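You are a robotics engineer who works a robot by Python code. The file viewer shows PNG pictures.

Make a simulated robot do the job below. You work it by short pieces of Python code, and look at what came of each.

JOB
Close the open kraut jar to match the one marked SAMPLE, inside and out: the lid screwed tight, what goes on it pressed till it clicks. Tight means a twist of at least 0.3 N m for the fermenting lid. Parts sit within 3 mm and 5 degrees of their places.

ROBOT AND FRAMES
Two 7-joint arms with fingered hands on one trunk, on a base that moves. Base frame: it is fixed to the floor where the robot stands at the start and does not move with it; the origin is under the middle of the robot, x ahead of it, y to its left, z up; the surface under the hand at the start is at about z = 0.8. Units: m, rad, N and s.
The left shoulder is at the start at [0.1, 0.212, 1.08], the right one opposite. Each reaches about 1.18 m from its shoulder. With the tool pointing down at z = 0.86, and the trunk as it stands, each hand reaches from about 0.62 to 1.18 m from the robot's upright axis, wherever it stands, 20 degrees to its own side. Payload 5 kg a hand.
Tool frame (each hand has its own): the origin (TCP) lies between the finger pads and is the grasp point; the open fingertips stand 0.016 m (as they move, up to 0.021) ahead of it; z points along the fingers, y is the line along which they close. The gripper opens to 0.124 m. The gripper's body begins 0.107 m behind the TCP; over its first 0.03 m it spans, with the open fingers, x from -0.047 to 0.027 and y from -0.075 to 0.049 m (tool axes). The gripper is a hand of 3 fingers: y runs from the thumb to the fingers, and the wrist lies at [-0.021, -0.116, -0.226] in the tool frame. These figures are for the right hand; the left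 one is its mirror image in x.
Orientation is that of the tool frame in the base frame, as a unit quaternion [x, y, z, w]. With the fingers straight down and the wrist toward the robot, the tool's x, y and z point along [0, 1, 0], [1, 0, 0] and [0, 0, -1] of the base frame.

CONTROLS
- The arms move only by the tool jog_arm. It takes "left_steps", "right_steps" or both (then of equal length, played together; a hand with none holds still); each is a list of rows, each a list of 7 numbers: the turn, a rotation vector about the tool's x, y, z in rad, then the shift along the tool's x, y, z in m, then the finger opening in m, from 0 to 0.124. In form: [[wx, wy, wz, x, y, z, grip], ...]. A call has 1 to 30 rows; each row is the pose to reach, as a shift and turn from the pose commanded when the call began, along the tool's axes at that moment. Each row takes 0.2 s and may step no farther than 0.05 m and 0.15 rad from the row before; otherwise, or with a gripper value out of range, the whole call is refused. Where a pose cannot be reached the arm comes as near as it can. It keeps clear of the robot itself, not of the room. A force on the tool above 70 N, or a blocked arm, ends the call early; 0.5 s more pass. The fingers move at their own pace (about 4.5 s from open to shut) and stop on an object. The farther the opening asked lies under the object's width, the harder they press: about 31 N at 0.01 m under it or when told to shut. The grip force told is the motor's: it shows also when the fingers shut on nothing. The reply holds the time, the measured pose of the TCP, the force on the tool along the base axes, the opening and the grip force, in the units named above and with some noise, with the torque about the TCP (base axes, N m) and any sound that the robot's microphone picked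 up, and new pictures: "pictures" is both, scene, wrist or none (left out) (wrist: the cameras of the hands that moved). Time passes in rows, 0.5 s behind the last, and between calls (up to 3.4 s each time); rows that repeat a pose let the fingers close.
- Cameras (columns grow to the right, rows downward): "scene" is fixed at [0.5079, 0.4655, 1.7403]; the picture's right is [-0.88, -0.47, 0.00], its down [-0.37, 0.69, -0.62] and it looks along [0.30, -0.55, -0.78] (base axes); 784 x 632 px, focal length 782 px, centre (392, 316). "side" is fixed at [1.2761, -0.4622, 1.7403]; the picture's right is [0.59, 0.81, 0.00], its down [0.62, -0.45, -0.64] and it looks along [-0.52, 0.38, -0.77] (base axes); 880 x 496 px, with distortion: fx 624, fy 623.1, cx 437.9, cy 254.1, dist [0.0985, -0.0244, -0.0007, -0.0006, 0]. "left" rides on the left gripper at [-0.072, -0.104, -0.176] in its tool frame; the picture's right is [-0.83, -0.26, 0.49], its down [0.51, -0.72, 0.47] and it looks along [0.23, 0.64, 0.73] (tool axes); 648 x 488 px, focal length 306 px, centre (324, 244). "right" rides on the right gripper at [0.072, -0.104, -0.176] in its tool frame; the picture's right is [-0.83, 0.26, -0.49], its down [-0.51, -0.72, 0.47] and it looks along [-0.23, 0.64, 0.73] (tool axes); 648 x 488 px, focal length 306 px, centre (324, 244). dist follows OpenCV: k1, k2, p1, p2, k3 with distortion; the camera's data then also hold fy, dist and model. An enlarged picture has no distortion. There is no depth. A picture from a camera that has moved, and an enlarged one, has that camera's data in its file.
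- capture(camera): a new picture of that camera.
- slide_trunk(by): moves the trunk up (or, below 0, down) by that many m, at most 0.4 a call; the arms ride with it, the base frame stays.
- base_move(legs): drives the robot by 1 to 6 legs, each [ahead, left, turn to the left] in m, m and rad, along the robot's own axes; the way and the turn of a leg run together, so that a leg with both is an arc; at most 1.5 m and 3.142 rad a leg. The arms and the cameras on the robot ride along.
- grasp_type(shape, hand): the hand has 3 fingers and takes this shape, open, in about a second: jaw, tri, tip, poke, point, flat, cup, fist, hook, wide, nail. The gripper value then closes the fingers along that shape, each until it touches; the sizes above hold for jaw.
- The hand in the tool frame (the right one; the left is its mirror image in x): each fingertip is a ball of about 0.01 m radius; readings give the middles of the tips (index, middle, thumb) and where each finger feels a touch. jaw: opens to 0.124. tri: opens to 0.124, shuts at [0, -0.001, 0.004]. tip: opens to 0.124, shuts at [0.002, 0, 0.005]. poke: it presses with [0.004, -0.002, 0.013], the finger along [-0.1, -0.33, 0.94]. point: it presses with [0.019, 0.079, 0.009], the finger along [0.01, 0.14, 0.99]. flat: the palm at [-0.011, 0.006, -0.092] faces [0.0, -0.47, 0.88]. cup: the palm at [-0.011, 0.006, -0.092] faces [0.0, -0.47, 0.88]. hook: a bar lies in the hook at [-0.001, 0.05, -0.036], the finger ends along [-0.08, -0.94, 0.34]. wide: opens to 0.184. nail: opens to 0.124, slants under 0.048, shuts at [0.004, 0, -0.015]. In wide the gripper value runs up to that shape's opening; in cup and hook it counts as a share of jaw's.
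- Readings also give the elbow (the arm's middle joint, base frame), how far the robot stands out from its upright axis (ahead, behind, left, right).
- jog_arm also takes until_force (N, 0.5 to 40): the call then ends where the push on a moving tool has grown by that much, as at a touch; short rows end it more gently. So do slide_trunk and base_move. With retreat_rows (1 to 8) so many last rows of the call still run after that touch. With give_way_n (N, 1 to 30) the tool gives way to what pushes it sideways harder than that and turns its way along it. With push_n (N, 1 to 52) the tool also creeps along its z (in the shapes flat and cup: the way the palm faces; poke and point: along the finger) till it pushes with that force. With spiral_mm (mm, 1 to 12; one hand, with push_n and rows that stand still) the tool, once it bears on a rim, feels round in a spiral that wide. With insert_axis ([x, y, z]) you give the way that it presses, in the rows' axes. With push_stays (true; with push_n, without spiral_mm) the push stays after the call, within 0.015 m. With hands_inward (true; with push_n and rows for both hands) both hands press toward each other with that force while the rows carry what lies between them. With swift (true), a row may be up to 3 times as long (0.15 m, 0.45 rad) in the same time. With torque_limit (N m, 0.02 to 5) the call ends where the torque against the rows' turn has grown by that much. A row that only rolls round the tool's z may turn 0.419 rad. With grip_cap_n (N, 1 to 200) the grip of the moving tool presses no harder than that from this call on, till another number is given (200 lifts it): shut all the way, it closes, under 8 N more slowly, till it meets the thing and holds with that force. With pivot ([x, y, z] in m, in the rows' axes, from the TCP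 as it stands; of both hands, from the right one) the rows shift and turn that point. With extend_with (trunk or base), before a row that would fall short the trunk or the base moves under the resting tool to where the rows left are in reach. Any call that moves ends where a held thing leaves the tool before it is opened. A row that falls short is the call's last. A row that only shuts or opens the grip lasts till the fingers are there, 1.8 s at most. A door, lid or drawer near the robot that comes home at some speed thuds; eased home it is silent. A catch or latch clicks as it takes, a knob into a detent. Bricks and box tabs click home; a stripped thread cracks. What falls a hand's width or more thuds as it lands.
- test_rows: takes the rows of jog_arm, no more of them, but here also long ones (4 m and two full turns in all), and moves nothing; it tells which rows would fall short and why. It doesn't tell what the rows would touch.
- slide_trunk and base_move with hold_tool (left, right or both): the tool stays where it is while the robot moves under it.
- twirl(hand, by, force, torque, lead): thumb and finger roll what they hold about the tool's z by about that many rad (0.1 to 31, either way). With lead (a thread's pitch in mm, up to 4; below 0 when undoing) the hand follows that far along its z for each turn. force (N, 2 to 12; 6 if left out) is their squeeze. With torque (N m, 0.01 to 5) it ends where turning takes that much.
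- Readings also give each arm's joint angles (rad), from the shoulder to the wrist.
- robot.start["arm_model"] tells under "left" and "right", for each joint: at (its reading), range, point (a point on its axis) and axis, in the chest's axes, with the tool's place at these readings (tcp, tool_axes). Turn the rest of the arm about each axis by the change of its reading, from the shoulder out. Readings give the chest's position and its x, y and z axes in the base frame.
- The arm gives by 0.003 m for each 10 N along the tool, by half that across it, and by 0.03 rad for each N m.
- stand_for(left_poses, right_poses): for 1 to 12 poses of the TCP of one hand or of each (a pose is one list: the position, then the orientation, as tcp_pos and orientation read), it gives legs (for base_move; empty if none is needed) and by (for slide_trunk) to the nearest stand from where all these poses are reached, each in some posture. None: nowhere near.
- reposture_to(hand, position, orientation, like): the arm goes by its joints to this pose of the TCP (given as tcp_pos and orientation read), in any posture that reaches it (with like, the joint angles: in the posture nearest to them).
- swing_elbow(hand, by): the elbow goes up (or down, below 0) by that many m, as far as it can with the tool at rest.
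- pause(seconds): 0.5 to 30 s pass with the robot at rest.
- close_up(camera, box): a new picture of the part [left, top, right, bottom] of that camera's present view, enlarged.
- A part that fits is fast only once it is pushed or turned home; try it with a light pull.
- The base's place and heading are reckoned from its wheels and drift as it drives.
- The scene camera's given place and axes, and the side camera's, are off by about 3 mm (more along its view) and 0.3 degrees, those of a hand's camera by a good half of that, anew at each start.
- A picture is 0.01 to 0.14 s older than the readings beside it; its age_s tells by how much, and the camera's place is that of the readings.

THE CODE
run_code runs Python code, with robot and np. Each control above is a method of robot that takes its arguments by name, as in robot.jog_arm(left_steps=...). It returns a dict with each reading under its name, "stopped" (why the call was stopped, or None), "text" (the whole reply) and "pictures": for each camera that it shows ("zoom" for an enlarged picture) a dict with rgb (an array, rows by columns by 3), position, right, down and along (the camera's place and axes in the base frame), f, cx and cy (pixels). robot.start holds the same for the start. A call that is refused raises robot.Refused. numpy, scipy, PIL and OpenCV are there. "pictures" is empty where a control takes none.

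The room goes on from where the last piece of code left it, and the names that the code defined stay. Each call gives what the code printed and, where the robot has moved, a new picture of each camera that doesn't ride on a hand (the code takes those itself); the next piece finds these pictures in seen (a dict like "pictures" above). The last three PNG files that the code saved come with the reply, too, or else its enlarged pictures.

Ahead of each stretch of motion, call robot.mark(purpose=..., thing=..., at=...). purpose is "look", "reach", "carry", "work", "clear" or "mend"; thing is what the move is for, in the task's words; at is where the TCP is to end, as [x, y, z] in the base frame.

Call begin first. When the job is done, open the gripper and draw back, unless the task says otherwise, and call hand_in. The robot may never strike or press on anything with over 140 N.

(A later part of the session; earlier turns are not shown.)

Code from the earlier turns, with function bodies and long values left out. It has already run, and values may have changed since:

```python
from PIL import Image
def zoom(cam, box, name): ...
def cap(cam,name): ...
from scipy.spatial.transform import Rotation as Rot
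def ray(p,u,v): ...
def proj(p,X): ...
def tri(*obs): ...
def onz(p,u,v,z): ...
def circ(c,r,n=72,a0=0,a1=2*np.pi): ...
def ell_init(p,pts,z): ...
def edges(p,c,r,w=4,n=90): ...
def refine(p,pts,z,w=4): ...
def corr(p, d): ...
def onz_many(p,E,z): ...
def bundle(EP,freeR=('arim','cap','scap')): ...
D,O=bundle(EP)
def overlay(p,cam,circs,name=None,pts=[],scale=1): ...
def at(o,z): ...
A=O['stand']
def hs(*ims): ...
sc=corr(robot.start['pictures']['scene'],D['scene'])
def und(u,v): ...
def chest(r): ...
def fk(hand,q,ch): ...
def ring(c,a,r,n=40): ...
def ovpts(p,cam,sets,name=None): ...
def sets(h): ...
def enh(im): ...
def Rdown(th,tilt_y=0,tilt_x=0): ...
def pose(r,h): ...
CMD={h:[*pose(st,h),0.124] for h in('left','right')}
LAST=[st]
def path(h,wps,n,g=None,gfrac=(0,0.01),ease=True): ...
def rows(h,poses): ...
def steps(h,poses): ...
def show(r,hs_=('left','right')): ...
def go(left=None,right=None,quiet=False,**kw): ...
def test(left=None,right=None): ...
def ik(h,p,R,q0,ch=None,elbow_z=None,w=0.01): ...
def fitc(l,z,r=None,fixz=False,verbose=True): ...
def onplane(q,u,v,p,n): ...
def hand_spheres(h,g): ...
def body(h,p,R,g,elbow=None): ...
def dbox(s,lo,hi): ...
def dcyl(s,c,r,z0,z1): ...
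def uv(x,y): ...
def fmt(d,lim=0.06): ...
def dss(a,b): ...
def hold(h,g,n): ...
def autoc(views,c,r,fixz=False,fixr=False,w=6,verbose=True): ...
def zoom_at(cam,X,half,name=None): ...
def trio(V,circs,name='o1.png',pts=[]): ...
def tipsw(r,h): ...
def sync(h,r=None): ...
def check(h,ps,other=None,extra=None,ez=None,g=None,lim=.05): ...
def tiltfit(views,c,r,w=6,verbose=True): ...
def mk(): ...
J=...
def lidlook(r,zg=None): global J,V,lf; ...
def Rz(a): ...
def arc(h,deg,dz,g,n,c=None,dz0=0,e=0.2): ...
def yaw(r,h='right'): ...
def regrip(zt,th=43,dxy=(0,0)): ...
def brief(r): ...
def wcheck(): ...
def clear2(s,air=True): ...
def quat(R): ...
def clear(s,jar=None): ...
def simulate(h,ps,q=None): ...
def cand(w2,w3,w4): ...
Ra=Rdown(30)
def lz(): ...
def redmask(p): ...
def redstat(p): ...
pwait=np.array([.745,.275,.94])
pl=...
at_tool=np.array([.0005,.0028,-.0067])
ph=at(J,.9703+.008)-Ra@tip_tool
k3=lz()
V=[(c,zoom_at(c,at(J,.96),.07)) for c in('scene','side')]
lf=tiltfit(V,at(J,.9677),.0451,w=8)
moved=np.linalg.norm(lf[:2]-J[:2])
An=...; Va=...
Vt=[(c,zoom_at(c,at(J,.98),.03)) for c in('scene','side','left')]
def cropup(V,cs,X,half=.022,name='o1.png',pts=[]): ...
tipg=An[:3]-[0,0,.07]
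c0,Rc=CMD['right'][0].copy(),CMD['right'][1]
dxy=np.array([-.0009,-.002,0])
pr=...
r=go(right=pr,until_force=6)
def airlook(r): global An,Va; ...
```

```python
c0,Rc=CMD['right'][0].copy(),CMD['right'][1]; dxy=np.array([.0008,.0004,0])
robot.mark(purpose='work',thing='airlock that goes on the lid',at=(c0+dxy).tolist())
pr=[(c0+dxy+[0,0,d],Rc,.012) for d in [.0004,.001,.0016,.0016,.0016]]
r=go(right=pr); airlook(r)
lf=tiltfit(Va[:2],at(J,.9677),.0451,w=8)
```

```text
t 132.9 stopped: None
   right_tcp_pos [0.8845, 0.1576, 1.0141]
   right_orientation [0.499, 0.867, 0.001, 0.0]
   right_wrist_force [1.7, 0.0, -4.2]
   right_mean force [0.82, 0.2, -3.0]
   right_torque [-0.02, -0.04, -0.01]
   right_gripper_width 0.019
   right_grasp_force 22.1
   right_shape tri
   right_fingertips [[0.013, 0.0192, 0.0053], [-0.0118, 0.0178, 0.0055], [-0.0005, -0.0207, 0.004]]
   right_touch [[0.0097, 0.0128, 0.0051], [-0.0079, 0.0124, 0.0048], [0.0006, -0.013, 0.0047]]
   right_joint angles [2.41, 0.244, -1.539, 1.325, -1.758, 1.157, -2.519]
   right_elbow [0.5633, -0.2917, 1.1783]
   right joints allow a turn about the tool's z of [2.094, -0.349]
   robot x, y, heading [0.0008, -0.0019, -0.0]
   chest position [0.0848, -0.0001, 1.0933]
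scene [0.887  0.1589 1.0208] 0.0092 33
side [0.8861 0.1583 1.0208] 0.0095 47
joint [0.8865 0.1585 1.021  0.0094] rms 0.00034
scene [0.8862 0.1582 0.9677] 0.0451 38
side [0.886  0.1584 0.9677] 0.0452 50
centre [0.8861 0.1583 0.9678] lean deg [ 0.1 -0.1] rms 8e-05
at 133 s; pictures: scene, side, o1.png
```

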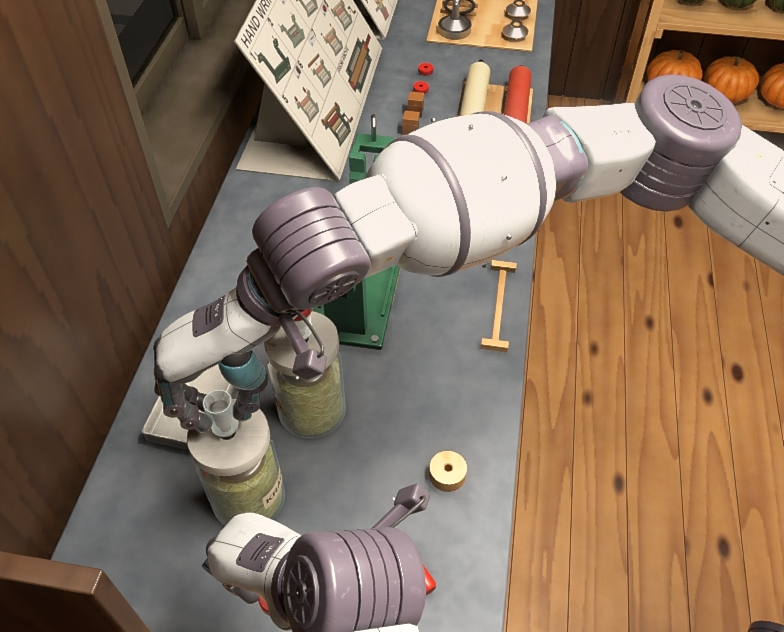

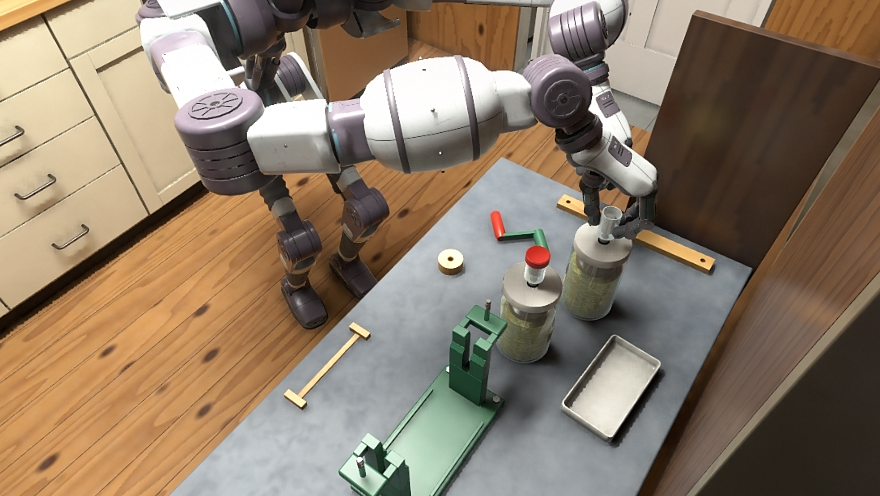

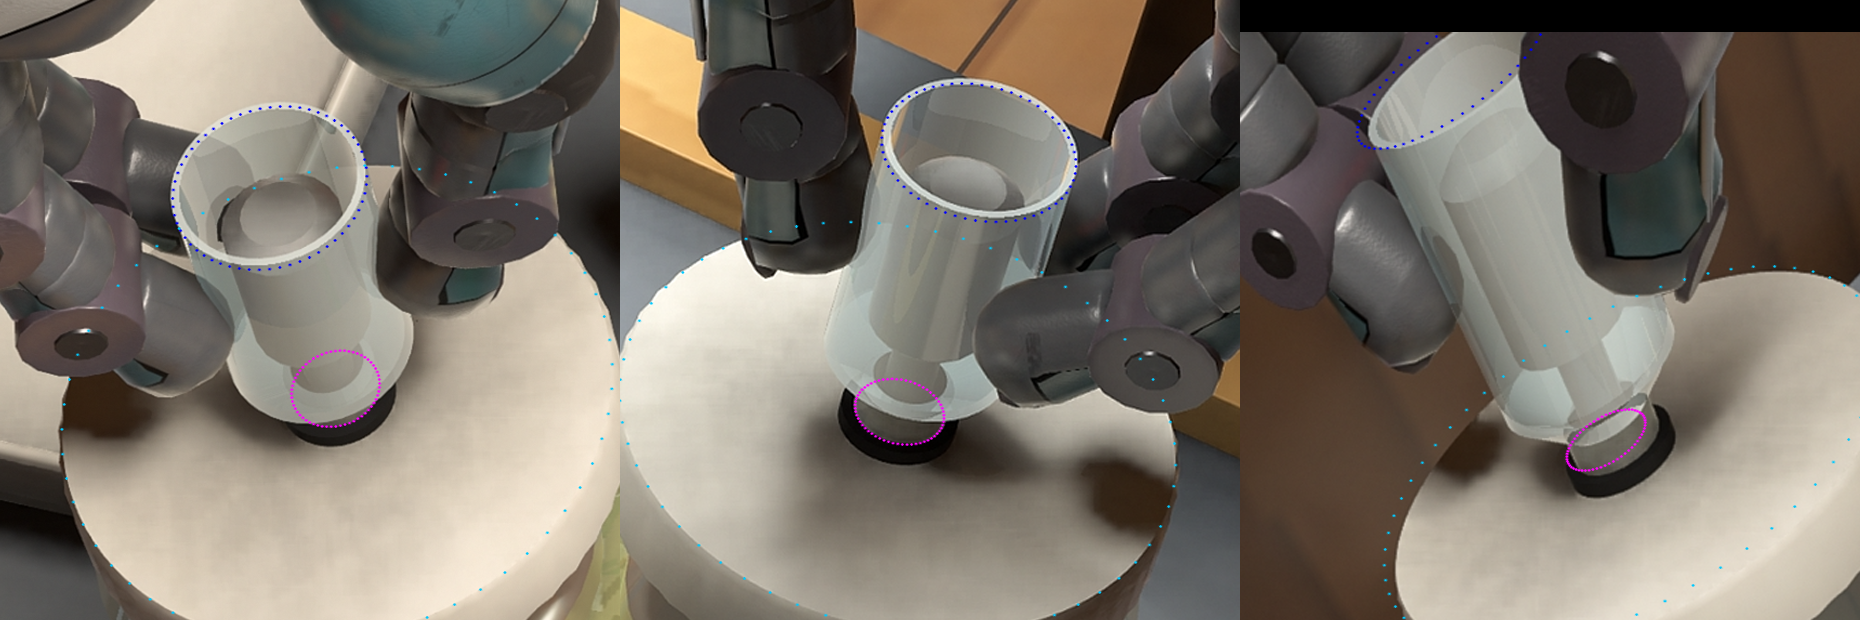

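```python
sync('left'); pR,RR,_=CMD['right']; CMD['right'][2]=.045
ppark=np.array([.70,-.09,1.06])
pr=[(pR,RR,.045)]+path('right',[(pR+[-.001,0,.052],Ra),(np.array([.80,.085,1.10]),Ra),(ppark,Ra)],17,g=.07,gfrac=(0,.4))
o2=simulate('right',pr); sl=body('left',*pose(LAST[0],'left'),.036,np.array(LAST[0]['left_elbow']))
print(steps('right',pr),'other',min(dss(x[3],sl) for x in o2))
print('lock',[int(1000*min(.099,dcyl(x[3],J,.015,.9,1.033))) for x in o2]); print('sample',[int(1000*min(.099,clear(x[3])['sample'])) for x in o2])
ct=np.array([.0003,.0012,.0053])
def los(s,cam,X):
    o=robot.start['pictures'][cam]['position']; d=(X-o)/np.linalg.norm(X-o); v=s[-12:,:3]-o
    return round(float((np.linalg.norm(v-np.outer(v@d,d),axis=1)-s[-12:,3]).min()),3)
for th in(0,20,40,55):
    Rk=Rdown(th,0,.6); ph=at(J,1.0535)-Rk@ct
    pl=path('left',[(np.array([.79,.24,1.04]),Rdown(th*.4)),(ph+[-.018,.016,.018],Rk),(ph,Rk)],16)
    o=simulate('left',pl)
    print(th,steps('left',pl),'q',o[-1][0].round(2),'err',max(x[1] for x in o).round(4),o[-1][2],'other',round(min(dss(x[3],o2[-1][3]) for x in o),3),'panel',round(min(clear(x[3])['panel'] for x in o),3),'los',los(o[-1][3],'scene',at(J,1.04)),los(o[-1][3],'side',at(J,1.04)))
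```

```text
(np.float64(0.0399), 0.003) other 0.10287148878495134
lock [4, 6, 8, 16, 27, 33, 40, 51, 73, 96, 99, 99, 99, 99, 99, 99, 99, 99]
sample [89, 94, 99, 99, 99, 99, 99, 99, 84, 76, 75, 79, 86, 94, 99, 99, 99, 99]
0 (np.float64(0.0259), 0.002) q [ 2.19  0.65 -1.11  1.57  1.07 -1.6   0.8 ] err 0.0 [0.5026 0.4736 1.0925] other 0.145 panel 0.06 los 0.008 0.169
20 (np.float64(0.026), 0.049) q [ 2.22  0.59 -1.15  1.56  0.95 -1.77  1.12] err 0.0 [0.516  0.4512 1.1023] other 0.133 panel 0.071 los 0.021 0.149
40 (np.float64(0.0238), 0.09) q [ 2.24  0.52 -1.18  1.5   0.88 -1.96  1.41] err 0.0 [0.532  0.4198 1.1108] other 0.146 panel 0.071 los 0.018 0.112
55 (np.float64(0.0232), 0.105) q [ 2.4   0.49 -1.43  1.42  1.06 -1.98  1.7 ] err 0.0 [0.5301 0.4061 1.1713] other 0.14 panel 0.071 los 0.014 0.082
at 133 s; pictures: none, as the robot has not moved
```

```python
robot.mark(purpose='clear',thing='airlock that goes on the lid',at=ppark.tolist())
r=go(right=pr,quiet=True); brief(r)
Va=[(c,zoom_at(c,at(J,1.0),.07)) for c in('scene','side')]
An=autoc(Va,at(J,1.021),.0095,w=8); lf=tiltfit(Va,at(J,.9677),.0451,w=8); rim=autoc(Va,at(J,1.0325),.015,w=3)
print(redstat(lz()))
if not r['stopped'] and np.linalg.norm(An[:2]-J[:2])<.003:
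    J[:2]=lf[:2]; th=15; sync('left')
    Rk=Rdown(th,0,.6); ph=at(An,1.0535)-Rk@ct
    pl=path('left',[(np.array([.79,.24,1.04]),Rdown(th*.4)),(ph+[-.018,.016,.018],Rk),(ph,Rk)],16)
    robot.mark(purpose='carry',thing='red cap of the airlock',at=(ph-[0,0,.016]).tolist())
    r=go(left=pl)
    p_,R_=pose(r,'left'); g=p_+R_@ct
    Vc=[(c,zoom_at(c,at(J,1.04),.04)) for c in('scene','side','right')]
    cropup(Vc,[(g,.0165),(g-[0,0,.012],.018),(at(An,1.0325),.015)],at(J,1.04),half=.035)
```

```text
t 137.0 stopped in row 14 (left hand): the held thing left the tool; the commanded pose is now the measured one yaw 30.0 [('heard', 'thud')]
   right [0.7273, -0.027, 1.0866] F [-0.6, 0.6, 0.8] T [0.07, -0.03, 0.02] w 0.0693 0.0 elbow [0.466, -0.4944, 1.2051]
   left [0.7443, 0.2755, 0.9409] F [-0.9, 0.4, -0.1] T [0.04, -0.02, -0.02] w 0.0176 0.0 elbow [0.3496, 0.6158, 1.0351]
scene [0.8862 0.1583 1.021 ] 0.0095 85
side [0.8862 0.1583 1.021 ] 0.0095 90
joint [0.8862 0.1583 1.021  0.0095] rms 5e-05
scene [0.8862 0.1582 0.9677] 0.0451 70
side [0.8861 0.1584 0.9677] 0.0451 82
centre [0.8861 0.1583 0.9678] lean deg [ 0.1 -0. ] rms 8e-05
scene [0.8865 0.1581 1.0325] 0.015 80
side [0.886  0.1587 1.0325] 0.015 87
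joint [0.8862 0.1583 1.033  0.015 ] rms 5e-05
(array([ 420,    0,  105,   32, 2298], dtype=int32), array([473.9,  12.1]))
at 137 s; pictures: scene, side, 270_zoom.png, 271_zoom.png, 272_zoom.png
```

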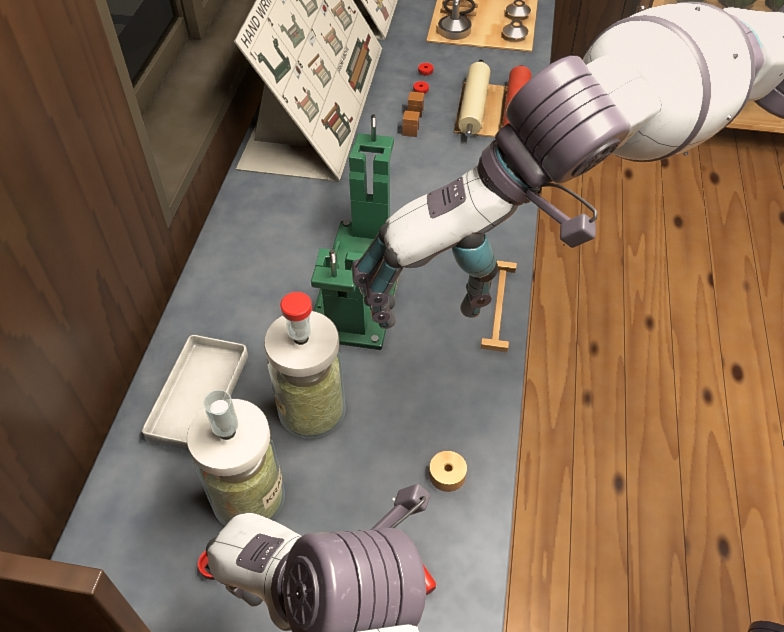

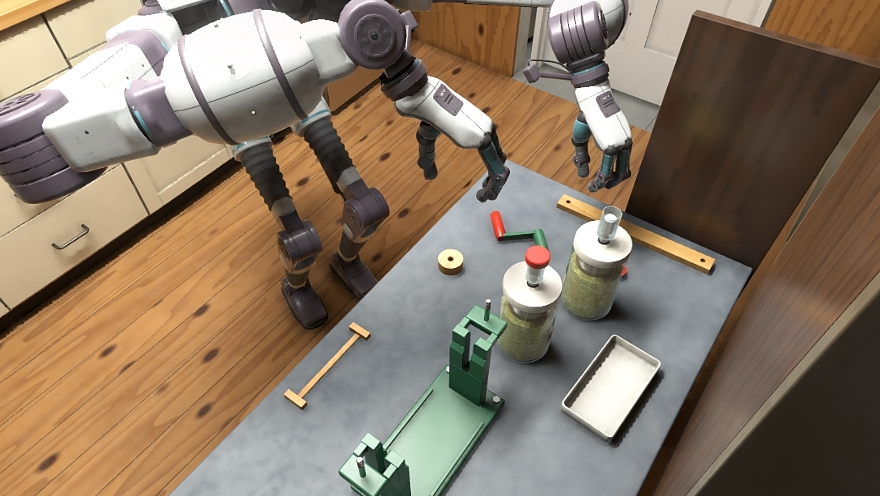

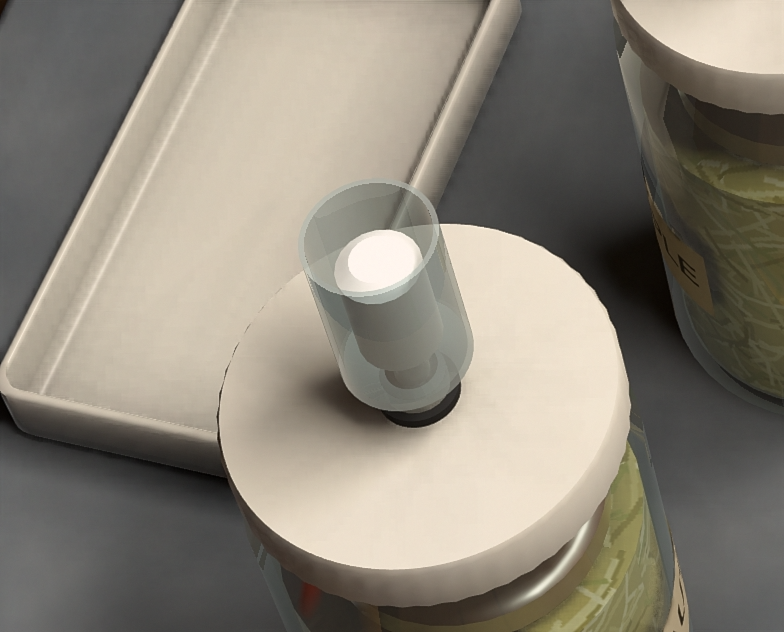

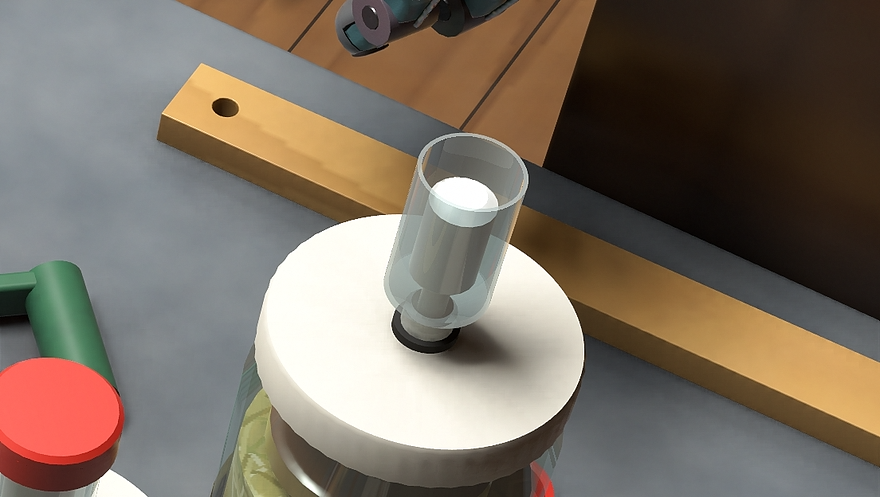

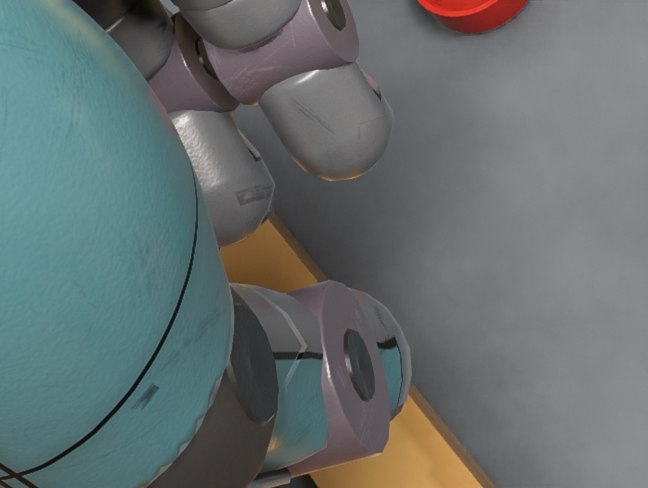

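```python
sync('left'); sync('right'); CMD['right'][2]=.07
print(LAST[0]['text'])
g=onz(sc,212,565,.81); print(g)
Vc=[(c,zoom_at(c,g,.06)) for c in('scene','side','left','right')]
trio(Vc[:2],[],'o1.png'); trio(Vc[2:],[],'o2.png'); cap('left','l1.png');
```

```text
time_s: 137.0
left_tcp_pos: [0.7443, 0.2755, 0.9409]
left_orientation: [0.708, 0.706, -0.002, 0.0]
left_wrist_force: [-0.9, 0.4, -0.1]
left_torque: [0.04, -0.02, -0.02]
left_gripper_width: 0.0176
left_grasp_force: 0.0
left_shape: tri
left_fingertips: [[-0.0117, 0.0191, 0.0047], [0.0137, 0.0185, 0.005], [0.0003, -0.02, 0.0041]]
left_joint angles: [1.957, 1.075, -1.072, 2.042, 1.087, -1.466, 0.885]
left_elbow: [0.3496, 0.6158, 1.0351]
right_tcp_pos: [0.7273, -0.027, 1.0866]
right_orientation: [0.5, 0.866, 0.001, 0.0]
right_wrist_force: [-0.6, 0.6, 0.8]
right_torque: [0.07, -0.03, 0.02]
right_gripper_width: 0.0693
right_grasp_force: 0.0
right_shape: tri
right_fingertips: [[0.0121, 0.0458, 0.005], [-0.0115, 0.0454, 0.0056], [0.0004, -0.0445, 0.0038]]
right_joint angles: [2.513, 0.709, -1.445, 1.901, -1.665, 1.304, -2.412]
right_elbow: [0.466, -0.4944, 1.2051]
right joints allow a turn about the tool's z of: [5.76, -0.349]
trunk travel left (down, up): [-0.269, 0.294]
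robot x, y, heading: [0.0008, -0.002, -0.0]
stands out: [0.814, 0.298, 0.707, 0.577]
chest position: [0.0827, -0.0011, 1.0927]
chest axes: [[0.8048, 0.0007, -0.5936], [-0.0001, 1.0, 0.0011], [0.5936, -0.0008, 0.8048]]
heard: thud
stopped in row 14 (left hand): the held thing left the tool; the commanded pose is now the measured one
[0.8718 0.2549 0.81  ]
at 137 s; pictures: o1.png, o2.png, l1.png
```

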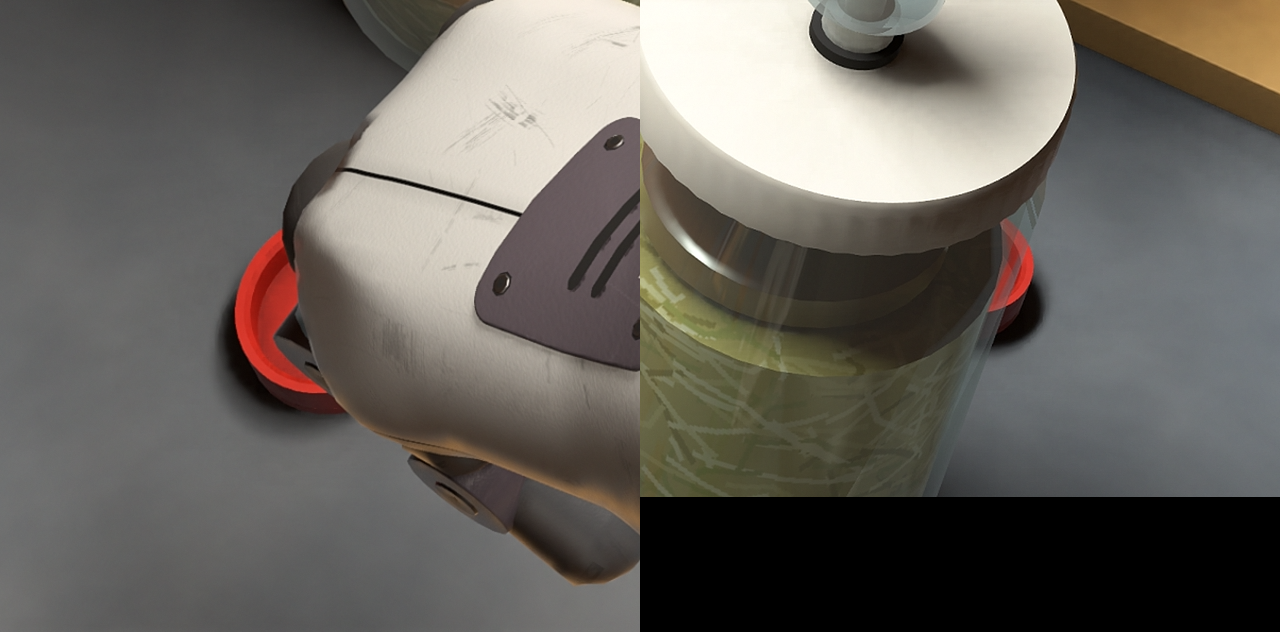

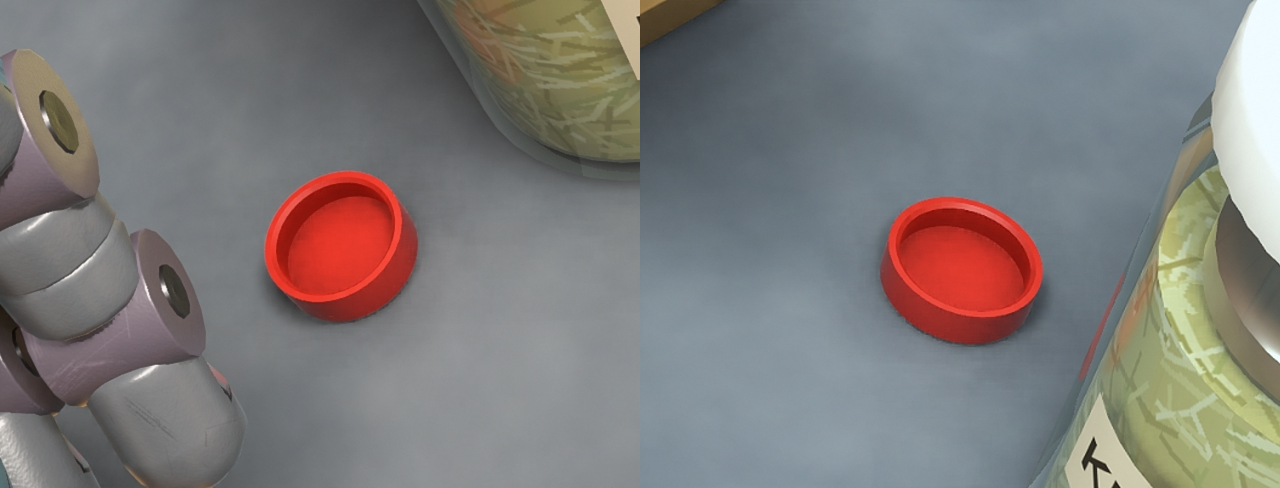

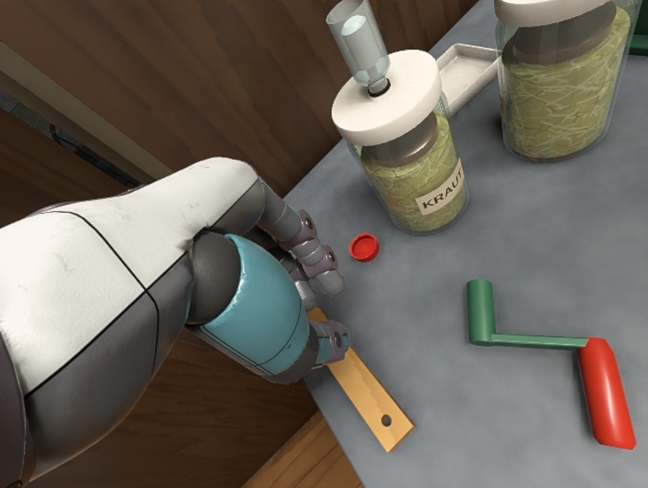

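```python
C2=fitc([('left',Vc[2][1],[(269,246),(353,171),(407,219),(320,302),(300,194)]),('right',Vc[3][1],[(252,243),(310,197),(407,268),(344,318)])],.812)
print(refine(corr(Vc[0][1],D['scene']),[(307,315),(325,258),(350,233),(330,372),(375,393)],.812)[:2])
def hand_spheres(h,g):
    s=1 if h=='right' else -1; d=(0.124-g)/2; tipsh=SHAPE[h]=='tip'
    ch=[[(.016,.041,-.099,.014),(.013 if not tipsh else .009,.058-.3*d,-.042,.015),(.011 if not tipsh else .004,.068-.7*d,-.014,.0135),(.012 if not tipsh else .001,.071-d,.004,.0095)],
        [(-.016,.045,-.099,.014),(-.015,.08-.45*d,-.049,.015),(-.015,.083-.8*d,-.014,.0135),(-.012,.072-d,.005,.0095)] if not tipsh else [(-.016,.045,-.099,.014),(-.015,.04,-.04,.015),(-.015,.005,-.037,.0135),(-.013,-.004,-.06,.01)],
        [(0,-.034,-.106,.022),(0,-.051+.2*d,-.058,.017),(0,-.064+.6*d,-.022,.015),(0,-.072+d,.003,.0112)],
        [(.01,.022,-.102,.02),(-.005,-.045,-.135,.026),(-.021,-.07,-.165,.034)],
        [(-.016,.022,-.102,.02),(-.02,-.045,-.135,.026),(-.021,-.083,-.182,.036),(-.021,-.116,-.226,.053)],
        [(.01,-.085,-.17,.01),(.075,-.112,-.186,.02)]]
    out=[]
    for c in ch:
        c=np.array(c,float)
        for i in range(len(c)-1): out+= [c[i]+(c[i+1]-c[i])*t for t in(0,.33,.66)]
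        out.append(c[-1])
    out=np.array(out); out[:,0]*=s; return out
SHAPE=dict(left='tip',right='tri')
def clear3(s):
    d=clear(s); d['lock']=dcyl(s,J,.015,.9,1.033); d.pop('airlock'); d['stand']=dcyl(s,A,.024,.8,.822); d['armtable']=dbox(s[-7:],(.555,-2,.7),(1.108,.12,.8)); return d
pin=np.array([-.001,0,.004])
for th1,th2 in((52,-70),(58,-80),(62,-65)):
    R1=Rdown(th1,-58); p1=at(C2,.8112)-R1@pin
    CMD['left'][2]=.124
    pl=path('left',[(p1+[-.03,.012,.07],Rdown(th1-8,-48)),(p1+[0,0,.03],R1)],16,g=.046)
    o=simulate('left',pl+[(p1,R1,.046)]); cl=[clear3(x[3]) for x in o]
    print(th1,steps('left',pl),o[-1][0].round(2),o[-1][2],'path',fmt({k:min(c[k] for c in cl[:-1]) for k in cl[0]},.04),'grasp',fmt(cl[-1],.04))
    ax=np.array([np.cos(np.radians((th1+th2)/2)),np.sin(np.radians((th1+th2)/2)),0])
    keep=CMD['left']; CMD['left']=[p1,R1,.036]
    for sg in(1,-1):
        Rf=lambda a: Rot.from_rotvec(ax*sg*np.radians(a)).as_matrix()@R1
        p2=at(J,1.027)-Rf(180)@pin
        pf=path('left',[(p1+[-.004,0,.04],Rf(2)),(np.array([.82,.24,.95]),Rf(60)),(np.array([.83,.20,1.05]),Rf(140)),(p2+[-.015,.008,.04],Rf(178)),(p2+[0,0,.02],Rf(180))],30,ease=False)
        o2=simulate('left',pf+[(p2,Rf(180),.036)],q=o[-1][0]); cl=[clear3(x[3]) for x in o2]
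        print('   ',sg,th2,steps('left',pf),o2[-1][0].round(2),o2[-1][2],'err',max(x[1] for x in o2).round(3),'q6max',max(x[0][5] for x in o2).round(2),'path',fmt({k:min(c[k] for c in cl[1:-1]) for k in cl[0]},.04),'end',fmt(cl[-1],.04))
    CMD['left']=keep
```

```text
left [0.8719 0.2517 0.812 ] 0.0181 90
right [0.8695 0.2514 0.812 ] 0.0179 90
joint [0.87   0.2511 0.813  0.018 ] rms 0.00083
(array([0.8721, 0.2517, 0.812 ]), np.float64(0.017883801403153696))
52 (np.float64(0.0162), 0.133) [ 1.39  0.97 -0.92  1.97  0.18 -1.02  2.35] [0.3148 0.5907 0.8837] path {'table': 0.03, 'panel': 0.023, 'bar': 0.028, 'jar': 0.019} grasp {'table': -0.0, 'panel': 0.038, 'bar': 0.004, 'jar': 0.019}
    1 -70 (np.float64(0.0351), 0.11) [ 2.09  0.89 -1.78  1.95 -0.95 -0.98  0.33] [0.425  0.5595 1.037 ] err 0.0 q6max -0.96 path {'jar': 0.024, 'lock': 0.008} end {'sample': 0.039, 'jar': 0.01, 'crank': 0.024, 'lock': 0.002}
    -1 -70 (np.float64(0.0351), 0.11) [ 1.05 -0.4   0.31  1.88  1.18 -0.75  3.  ] [0.3107 0.0344 0.6884] err 0.042 q6max -0.56 path {'table': -0.042, 'panel': 0.025, 'jar': 0.016, 'crank': 0.025, 'lock': 0.008, 'armtable': -0.042} end {'table': -0.037, 'sample': 0.039, 'jar': 0.01, 'crank': 0.023, 'lock': 0.002, 'armtable': -0.037}
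58 (np.float64(0.0163), 0.14) [ 1.42  0.94 -0.96  1.99  0.12 -1.16  2.44] [0.3279 0.5814 0.8806] path {'table': 0.03, 'panel': 0.023, 'bar': 0.028, 'jar': 0.016} grasp {'table': -0.0, 'panel': 0.04, 'bar': 0.004, 'jar': 0.016, 'crank': 0.037}
    1 -80 (np.float64(0.0351), 0.11) [ 2.09  0.95 -1.76  1.92 -1.16 -0.81  0.59] [0.4043 0.5779 1.0379] err 0.0 q6max -0.79 path {'jar': 0.022, 'lock': 0.008} end {'jar': 0.01, 'crank': 0.028, 'lock': 0.002}
    -1 -80 (np.float64(0.0351), 0.11) [ 1.11 -0.4   0.42  1.85  1.27 -0.98  3.  ] [0.3328 0.0377 0.6997] err 0.048 q6max -0.68 path {'table': -0.037, 'panel': 0.026, 'jar': 0.022, 'crank': 0.013, 'lock': 0.008, 'armtable': -0.037} end {'table': -0.047, 'jar': 0.01, 'crank': 0.009, 'lock': 0.002, 'armtable': -0.047}
62 (np.float64(0.0164), 0.145) [ 1.44  0.92 -0.98  1.99  0.09 -1.24  2.49] [0.3377 0.5739 0.8785] path {'table': 0.03, 'panel': 0.023, 'bar': 0.028, 'jar': 0.014} grasp {'table': -0.0, 'bar': 0.004, 'jar': 0.014, 'crank': 0.032}
    1 -65 (np.float64(0.0351), 0.11) [ 2.25  0.82 -1.97  1.96 -0.84 -1.15  0.32] [0.4494 0.538  1.0823] err 0.0 q6max -1.14 path {'sample': 0.037, 'jar': 0.02, 'lock': 0.008} end {'sample': 0.033, 'jar': 0.01, 'crank': 0.024, 'lock': 0.002}
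    -1 -65 (np.float64(0.0351), 0.11) [ 1.03 -0.4   0.26  1.89  1.14 -0.63  3.  ] [0.3025 0.0328 0.6848] err 0.042 q6max -0.63 path {'table': -0.033, 'panel': 0.027, 'sample': 0.037, 'jar': 0.016, 'crank': 0.031, 'lock': 0.007, 'armtable': -0.033} end {'table': -0.03, 'sample': 0.033, 'jar': 0.01, 'crank': 0.024, 'lock': 0.002, 'armtable': -0.03}
at 137 s; pictures: none, as the robot has not moved
```

```python
C2=np.array([.8720,.2517,.812,.018]); th1,th2=52,-70
R1=Rdown(th1,-56); p1=at(C2,.8112)-R1@pin
CMD['left'][2]=.124
pl=path('left',[(np.array([.80,.247,.915]),Rdown(28,-30)),(p1+[-.022,.002,.06],Rdown(th1-5,-51)),(p1+[0,0,.026],R1)],17,g=.048,gfrac=(0,.85))
o=simulate('left',pl+[(p1,R1,.046)]); cl=[clear3(x[3]) for x in o]
print(steps('left',pl),o[-1][0].round(2),o[-1][2],'path',fmt({k:min(c[k] for c in cl[:-1]) for k in cl[0]},.05),'grasp',fmt(cl[-1],.05))
ax=np.array([np.cos(np.radians((th1+th2)/2)),np.sin(np.radians((th1+th2)/2)),0])
Rf=lambda a: Rot.from_rotvec(ax*np.radians(a)).as_matrix()@R1
p2=at(J,1.027)-Rf(180)@pin
test(left=pl[3::4]+[(p1,R1,.04),(p1+[-.004,0,.04],Rf(2),.04),(np.array([.82,.24,.95]),Rf(60),.04),(np.array([.83,.20,1.05]),Rf(140),.04),(p2+[0,0,.03],Rf(180),.04),(p2,Rf(180),.04)])
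```

```text
(np.float64(0.0138), 0.125) [ 1.41  0.97 -0.93  1.97  0.22 -1.05  2.32] [0.3205 0.5894 0.8875] path {'table': 0.026, 'panel': 0.033, 'bar': 0.027, 'jar': 0.018} grasp {'table': -0.0, 'panel': 0.039, 'bar': 0.006, 'jar': 0.019, 'crank': 0.048}
every row is in reach
left fingertips at the last pose, as now bent (base frame): [[0.899, 0.144, 1.018], [0.886, 0.139, 1.039], [0.878, 0.176, 1.027]]
at 137 s; pictures: scene, side
```

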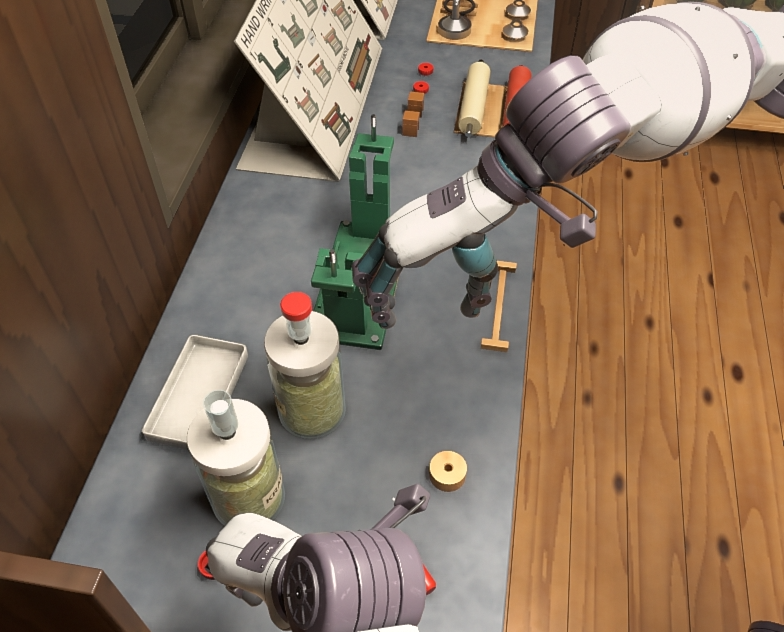

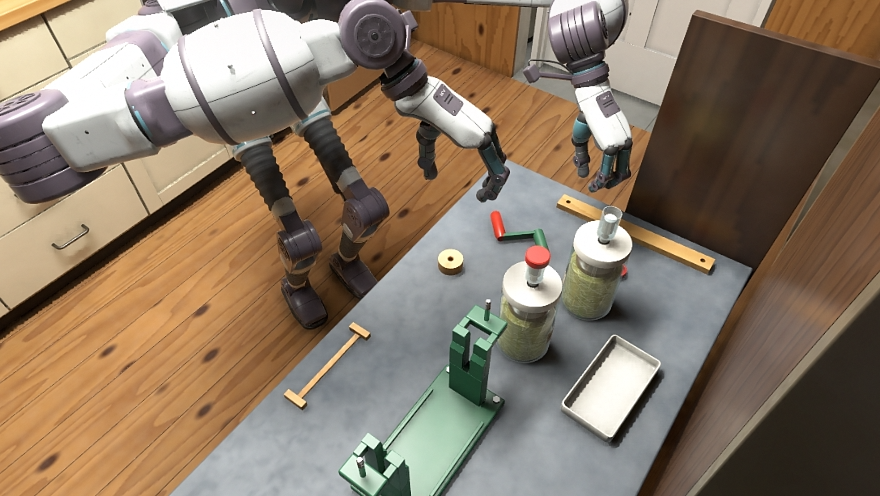

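```python
robot.mark(purpose='mend',thing='red cap of the airlock',at=p1.tolist())
r=robot.grasp_type(shape='tip',hand='left'); LAST[0]=r
r=go(left=pl,grip_cap_n=200)
s=body('left',*pose(r,'left'),.048,np.array(r['left_elbow'])); print(fmt(clear3(s))); print(tipsw(r,'left'))
Vc=[(c,zoom_at(c,at(C2,.825),.06)) for c in('scene','left','right')]
cs=[(at(C2,.812),.018),(at(C2,.80),.017)]; trio(Vc,cs,'o1.png',pts=tipsw(r,'left'))
autoc([Vc[1]],C2[:3],.018,fixz=True,w=8)
```

```text
t 142.1 stopped: None
   left_tcp_pos [0.8691, 0.2534, 0.8385]
   left_orientation [0.288, 0.835, -0.156, 0.443]
   left_wrist_force [0.0, 1.0, 0.5]
   left_torque [0.0, -0.03, -0.01]
   left_gripper_width 0.0462
   left_grasp_force 0.1
   left_shape tip
   left_fingertips [[0.0, 0.0326, 0.0052], [0.0132, -0.0055, -0.0568], [0.0004, -0.0343, 0.0025]]
   left_joint angles [1.459, 0.983, -0.93, 1.99, 0.269, -1.077, 2.297]
   left_elbow [0.3269, 0.5973, 0.8994]
   left joints allow a turn about the tool's z of [6.283, -1.745]
   robot x, y, heading [0.0008, -0.0019, -0.0]
   chest position [0.0844, -0.0003, 1.092]
{'table': 0.026, 'panel': 0.04, 'bar': 0.027, 'jar': 0.018}
[array([0.8926, 0.2763, 0.8354]), array([0.823 , 0.2829, 0.8593]), array([0.8493, 0.2253, 0.837 ])]
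left [0.871 0.25  0.812] 0.0183 39
joint [0.871  0.25   0.812  0.0182] rms 6e-05
at 142 s; pictures: scene, side, o1.png
```

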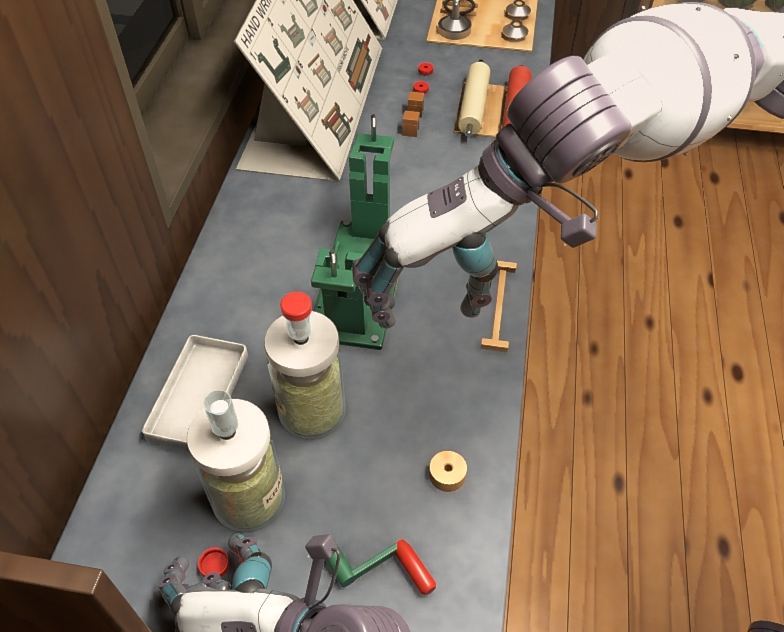

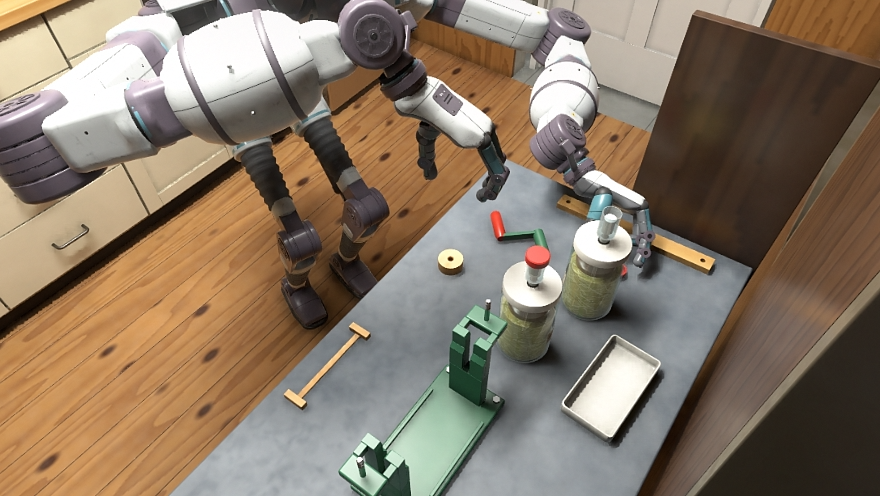

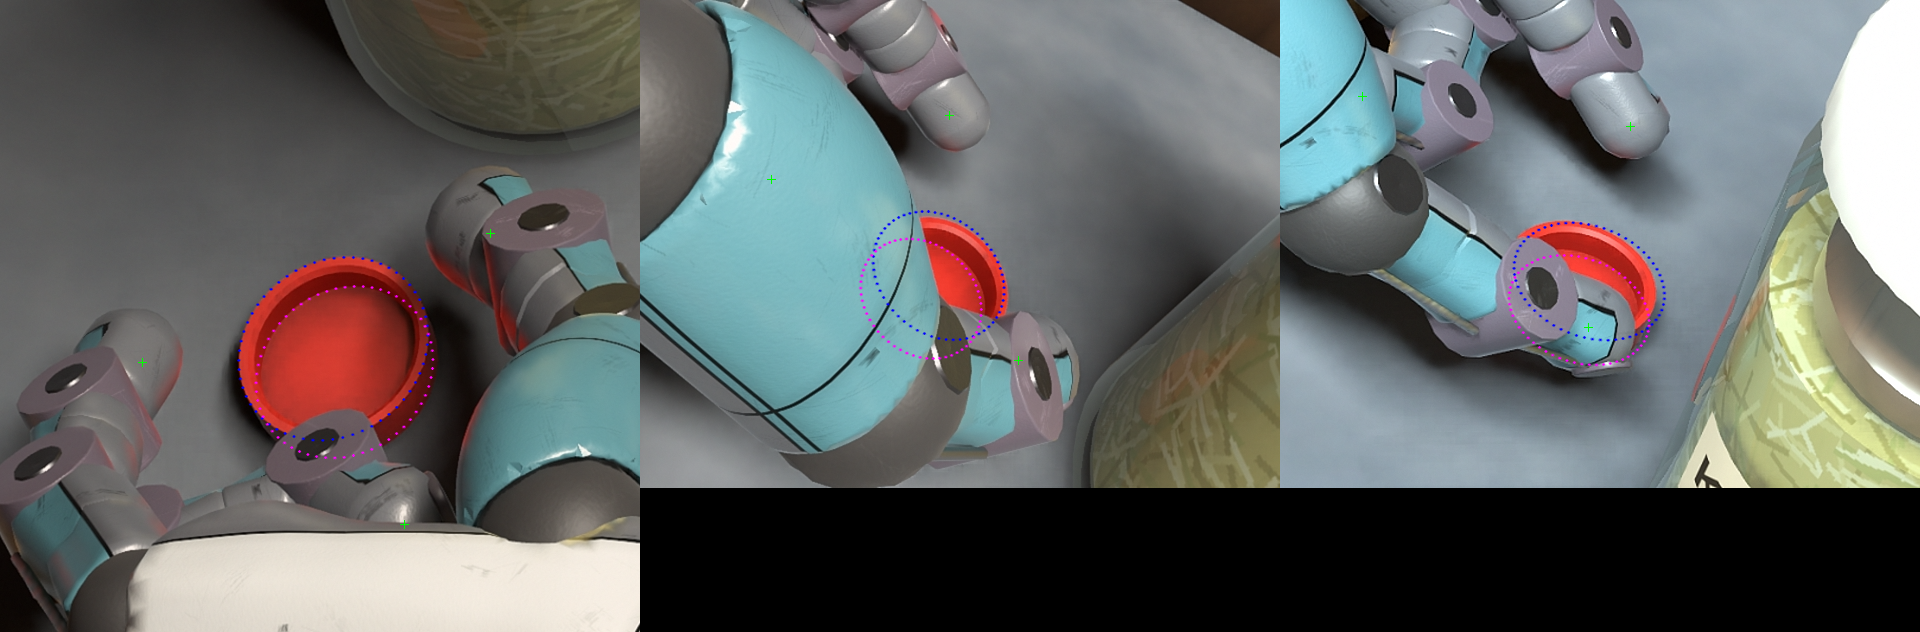

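```python
sync('left'); c0,Rc=CMD['left'][0].copy(),R1
pl=[(c0-[0,.0002,d],Rc,g) for d,g in[(.004,.046),(.009,.046),(.014,.043),(.018,.043),(.021,.043),(.023,.043),(.0245,.043),(.026,.043),(.0275,.043),(.029,.043),(.0305,.043),(.032,.043)]]
r=go(left=pl,until_force=3.5)
s=body('left',*pose(r,'left'),.043,np.array(r['left_elbow'])); print(fmt(clear3(s))); print(tipsw(r,'left'))
Vc=[(c,zoom_at(c,at(C2,.812),.05)) for c in('scene','left','right')]
trio(Vc,cs,'o1.png',pts=tipsw(r,'left'))
autoc([Vc[1]],C2[:3],.018,fixz=True,w=12)
```

```text
t 144.6 stopped: stopped in row 10 (left hand): the force on the tool changed by as much as was asked; the commanded pose now lies on the row's line, as far along as the tool got
   left_tcp_pos [0.8683, 0.2545, 0.8141]
   left_orientation [0.286, 0.834, -0.152, 0.446]
   left_wrist_force [0.2, 0.6, 1.6]
   left_torque [-0.06, 0.05, 0.02]
   left_gripper_width 0.0434
   left_grasp_force 0.0
   left_shape tip
   left_fingertips [[-0.0011, 0.0325, 0.005], [0.0134, -0.0058, -0.0561], [-0.0008, -0.0317, 0.0034]]
   left_touch [None, None, [0.0074, -0.0355, 0.0144]]
   left_joint angles [1.424, 0.976, -0.944, 1.976, 0.208, -1.056, 2.334]
   left_elbow [0.3195, 0.5919, 0.8896]
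   left joints allow a turn about the tool's z of [6.109, -1.745]
   robot x, y, heading [0.0008, -0.0019, -0.0]
   chest position [0.0841, 0.0003, 1.0927]
   stopped in row 10 (left hand) the force on the tool changed by as much as was asked; the commanded pose now lies on the row's line, as far along as the tool got
{'table': 0.001, 'panel': 0.038, 'bar': 0.007, 'jar': 0.02, 'crank': 0.048}
[array([0.892 , 0.2773, 0.8123]), array([0.822 , 0.283 , 0.8341]), array([0.8515, 0.2275, 0.8128])]
left [0.8721 0.25   0.812 ] 0.0181 79
joint [0.8721 0.25   0.812  0.0181] rms 3e-05
at 145 s; pictures: scene, side, o1.png
```

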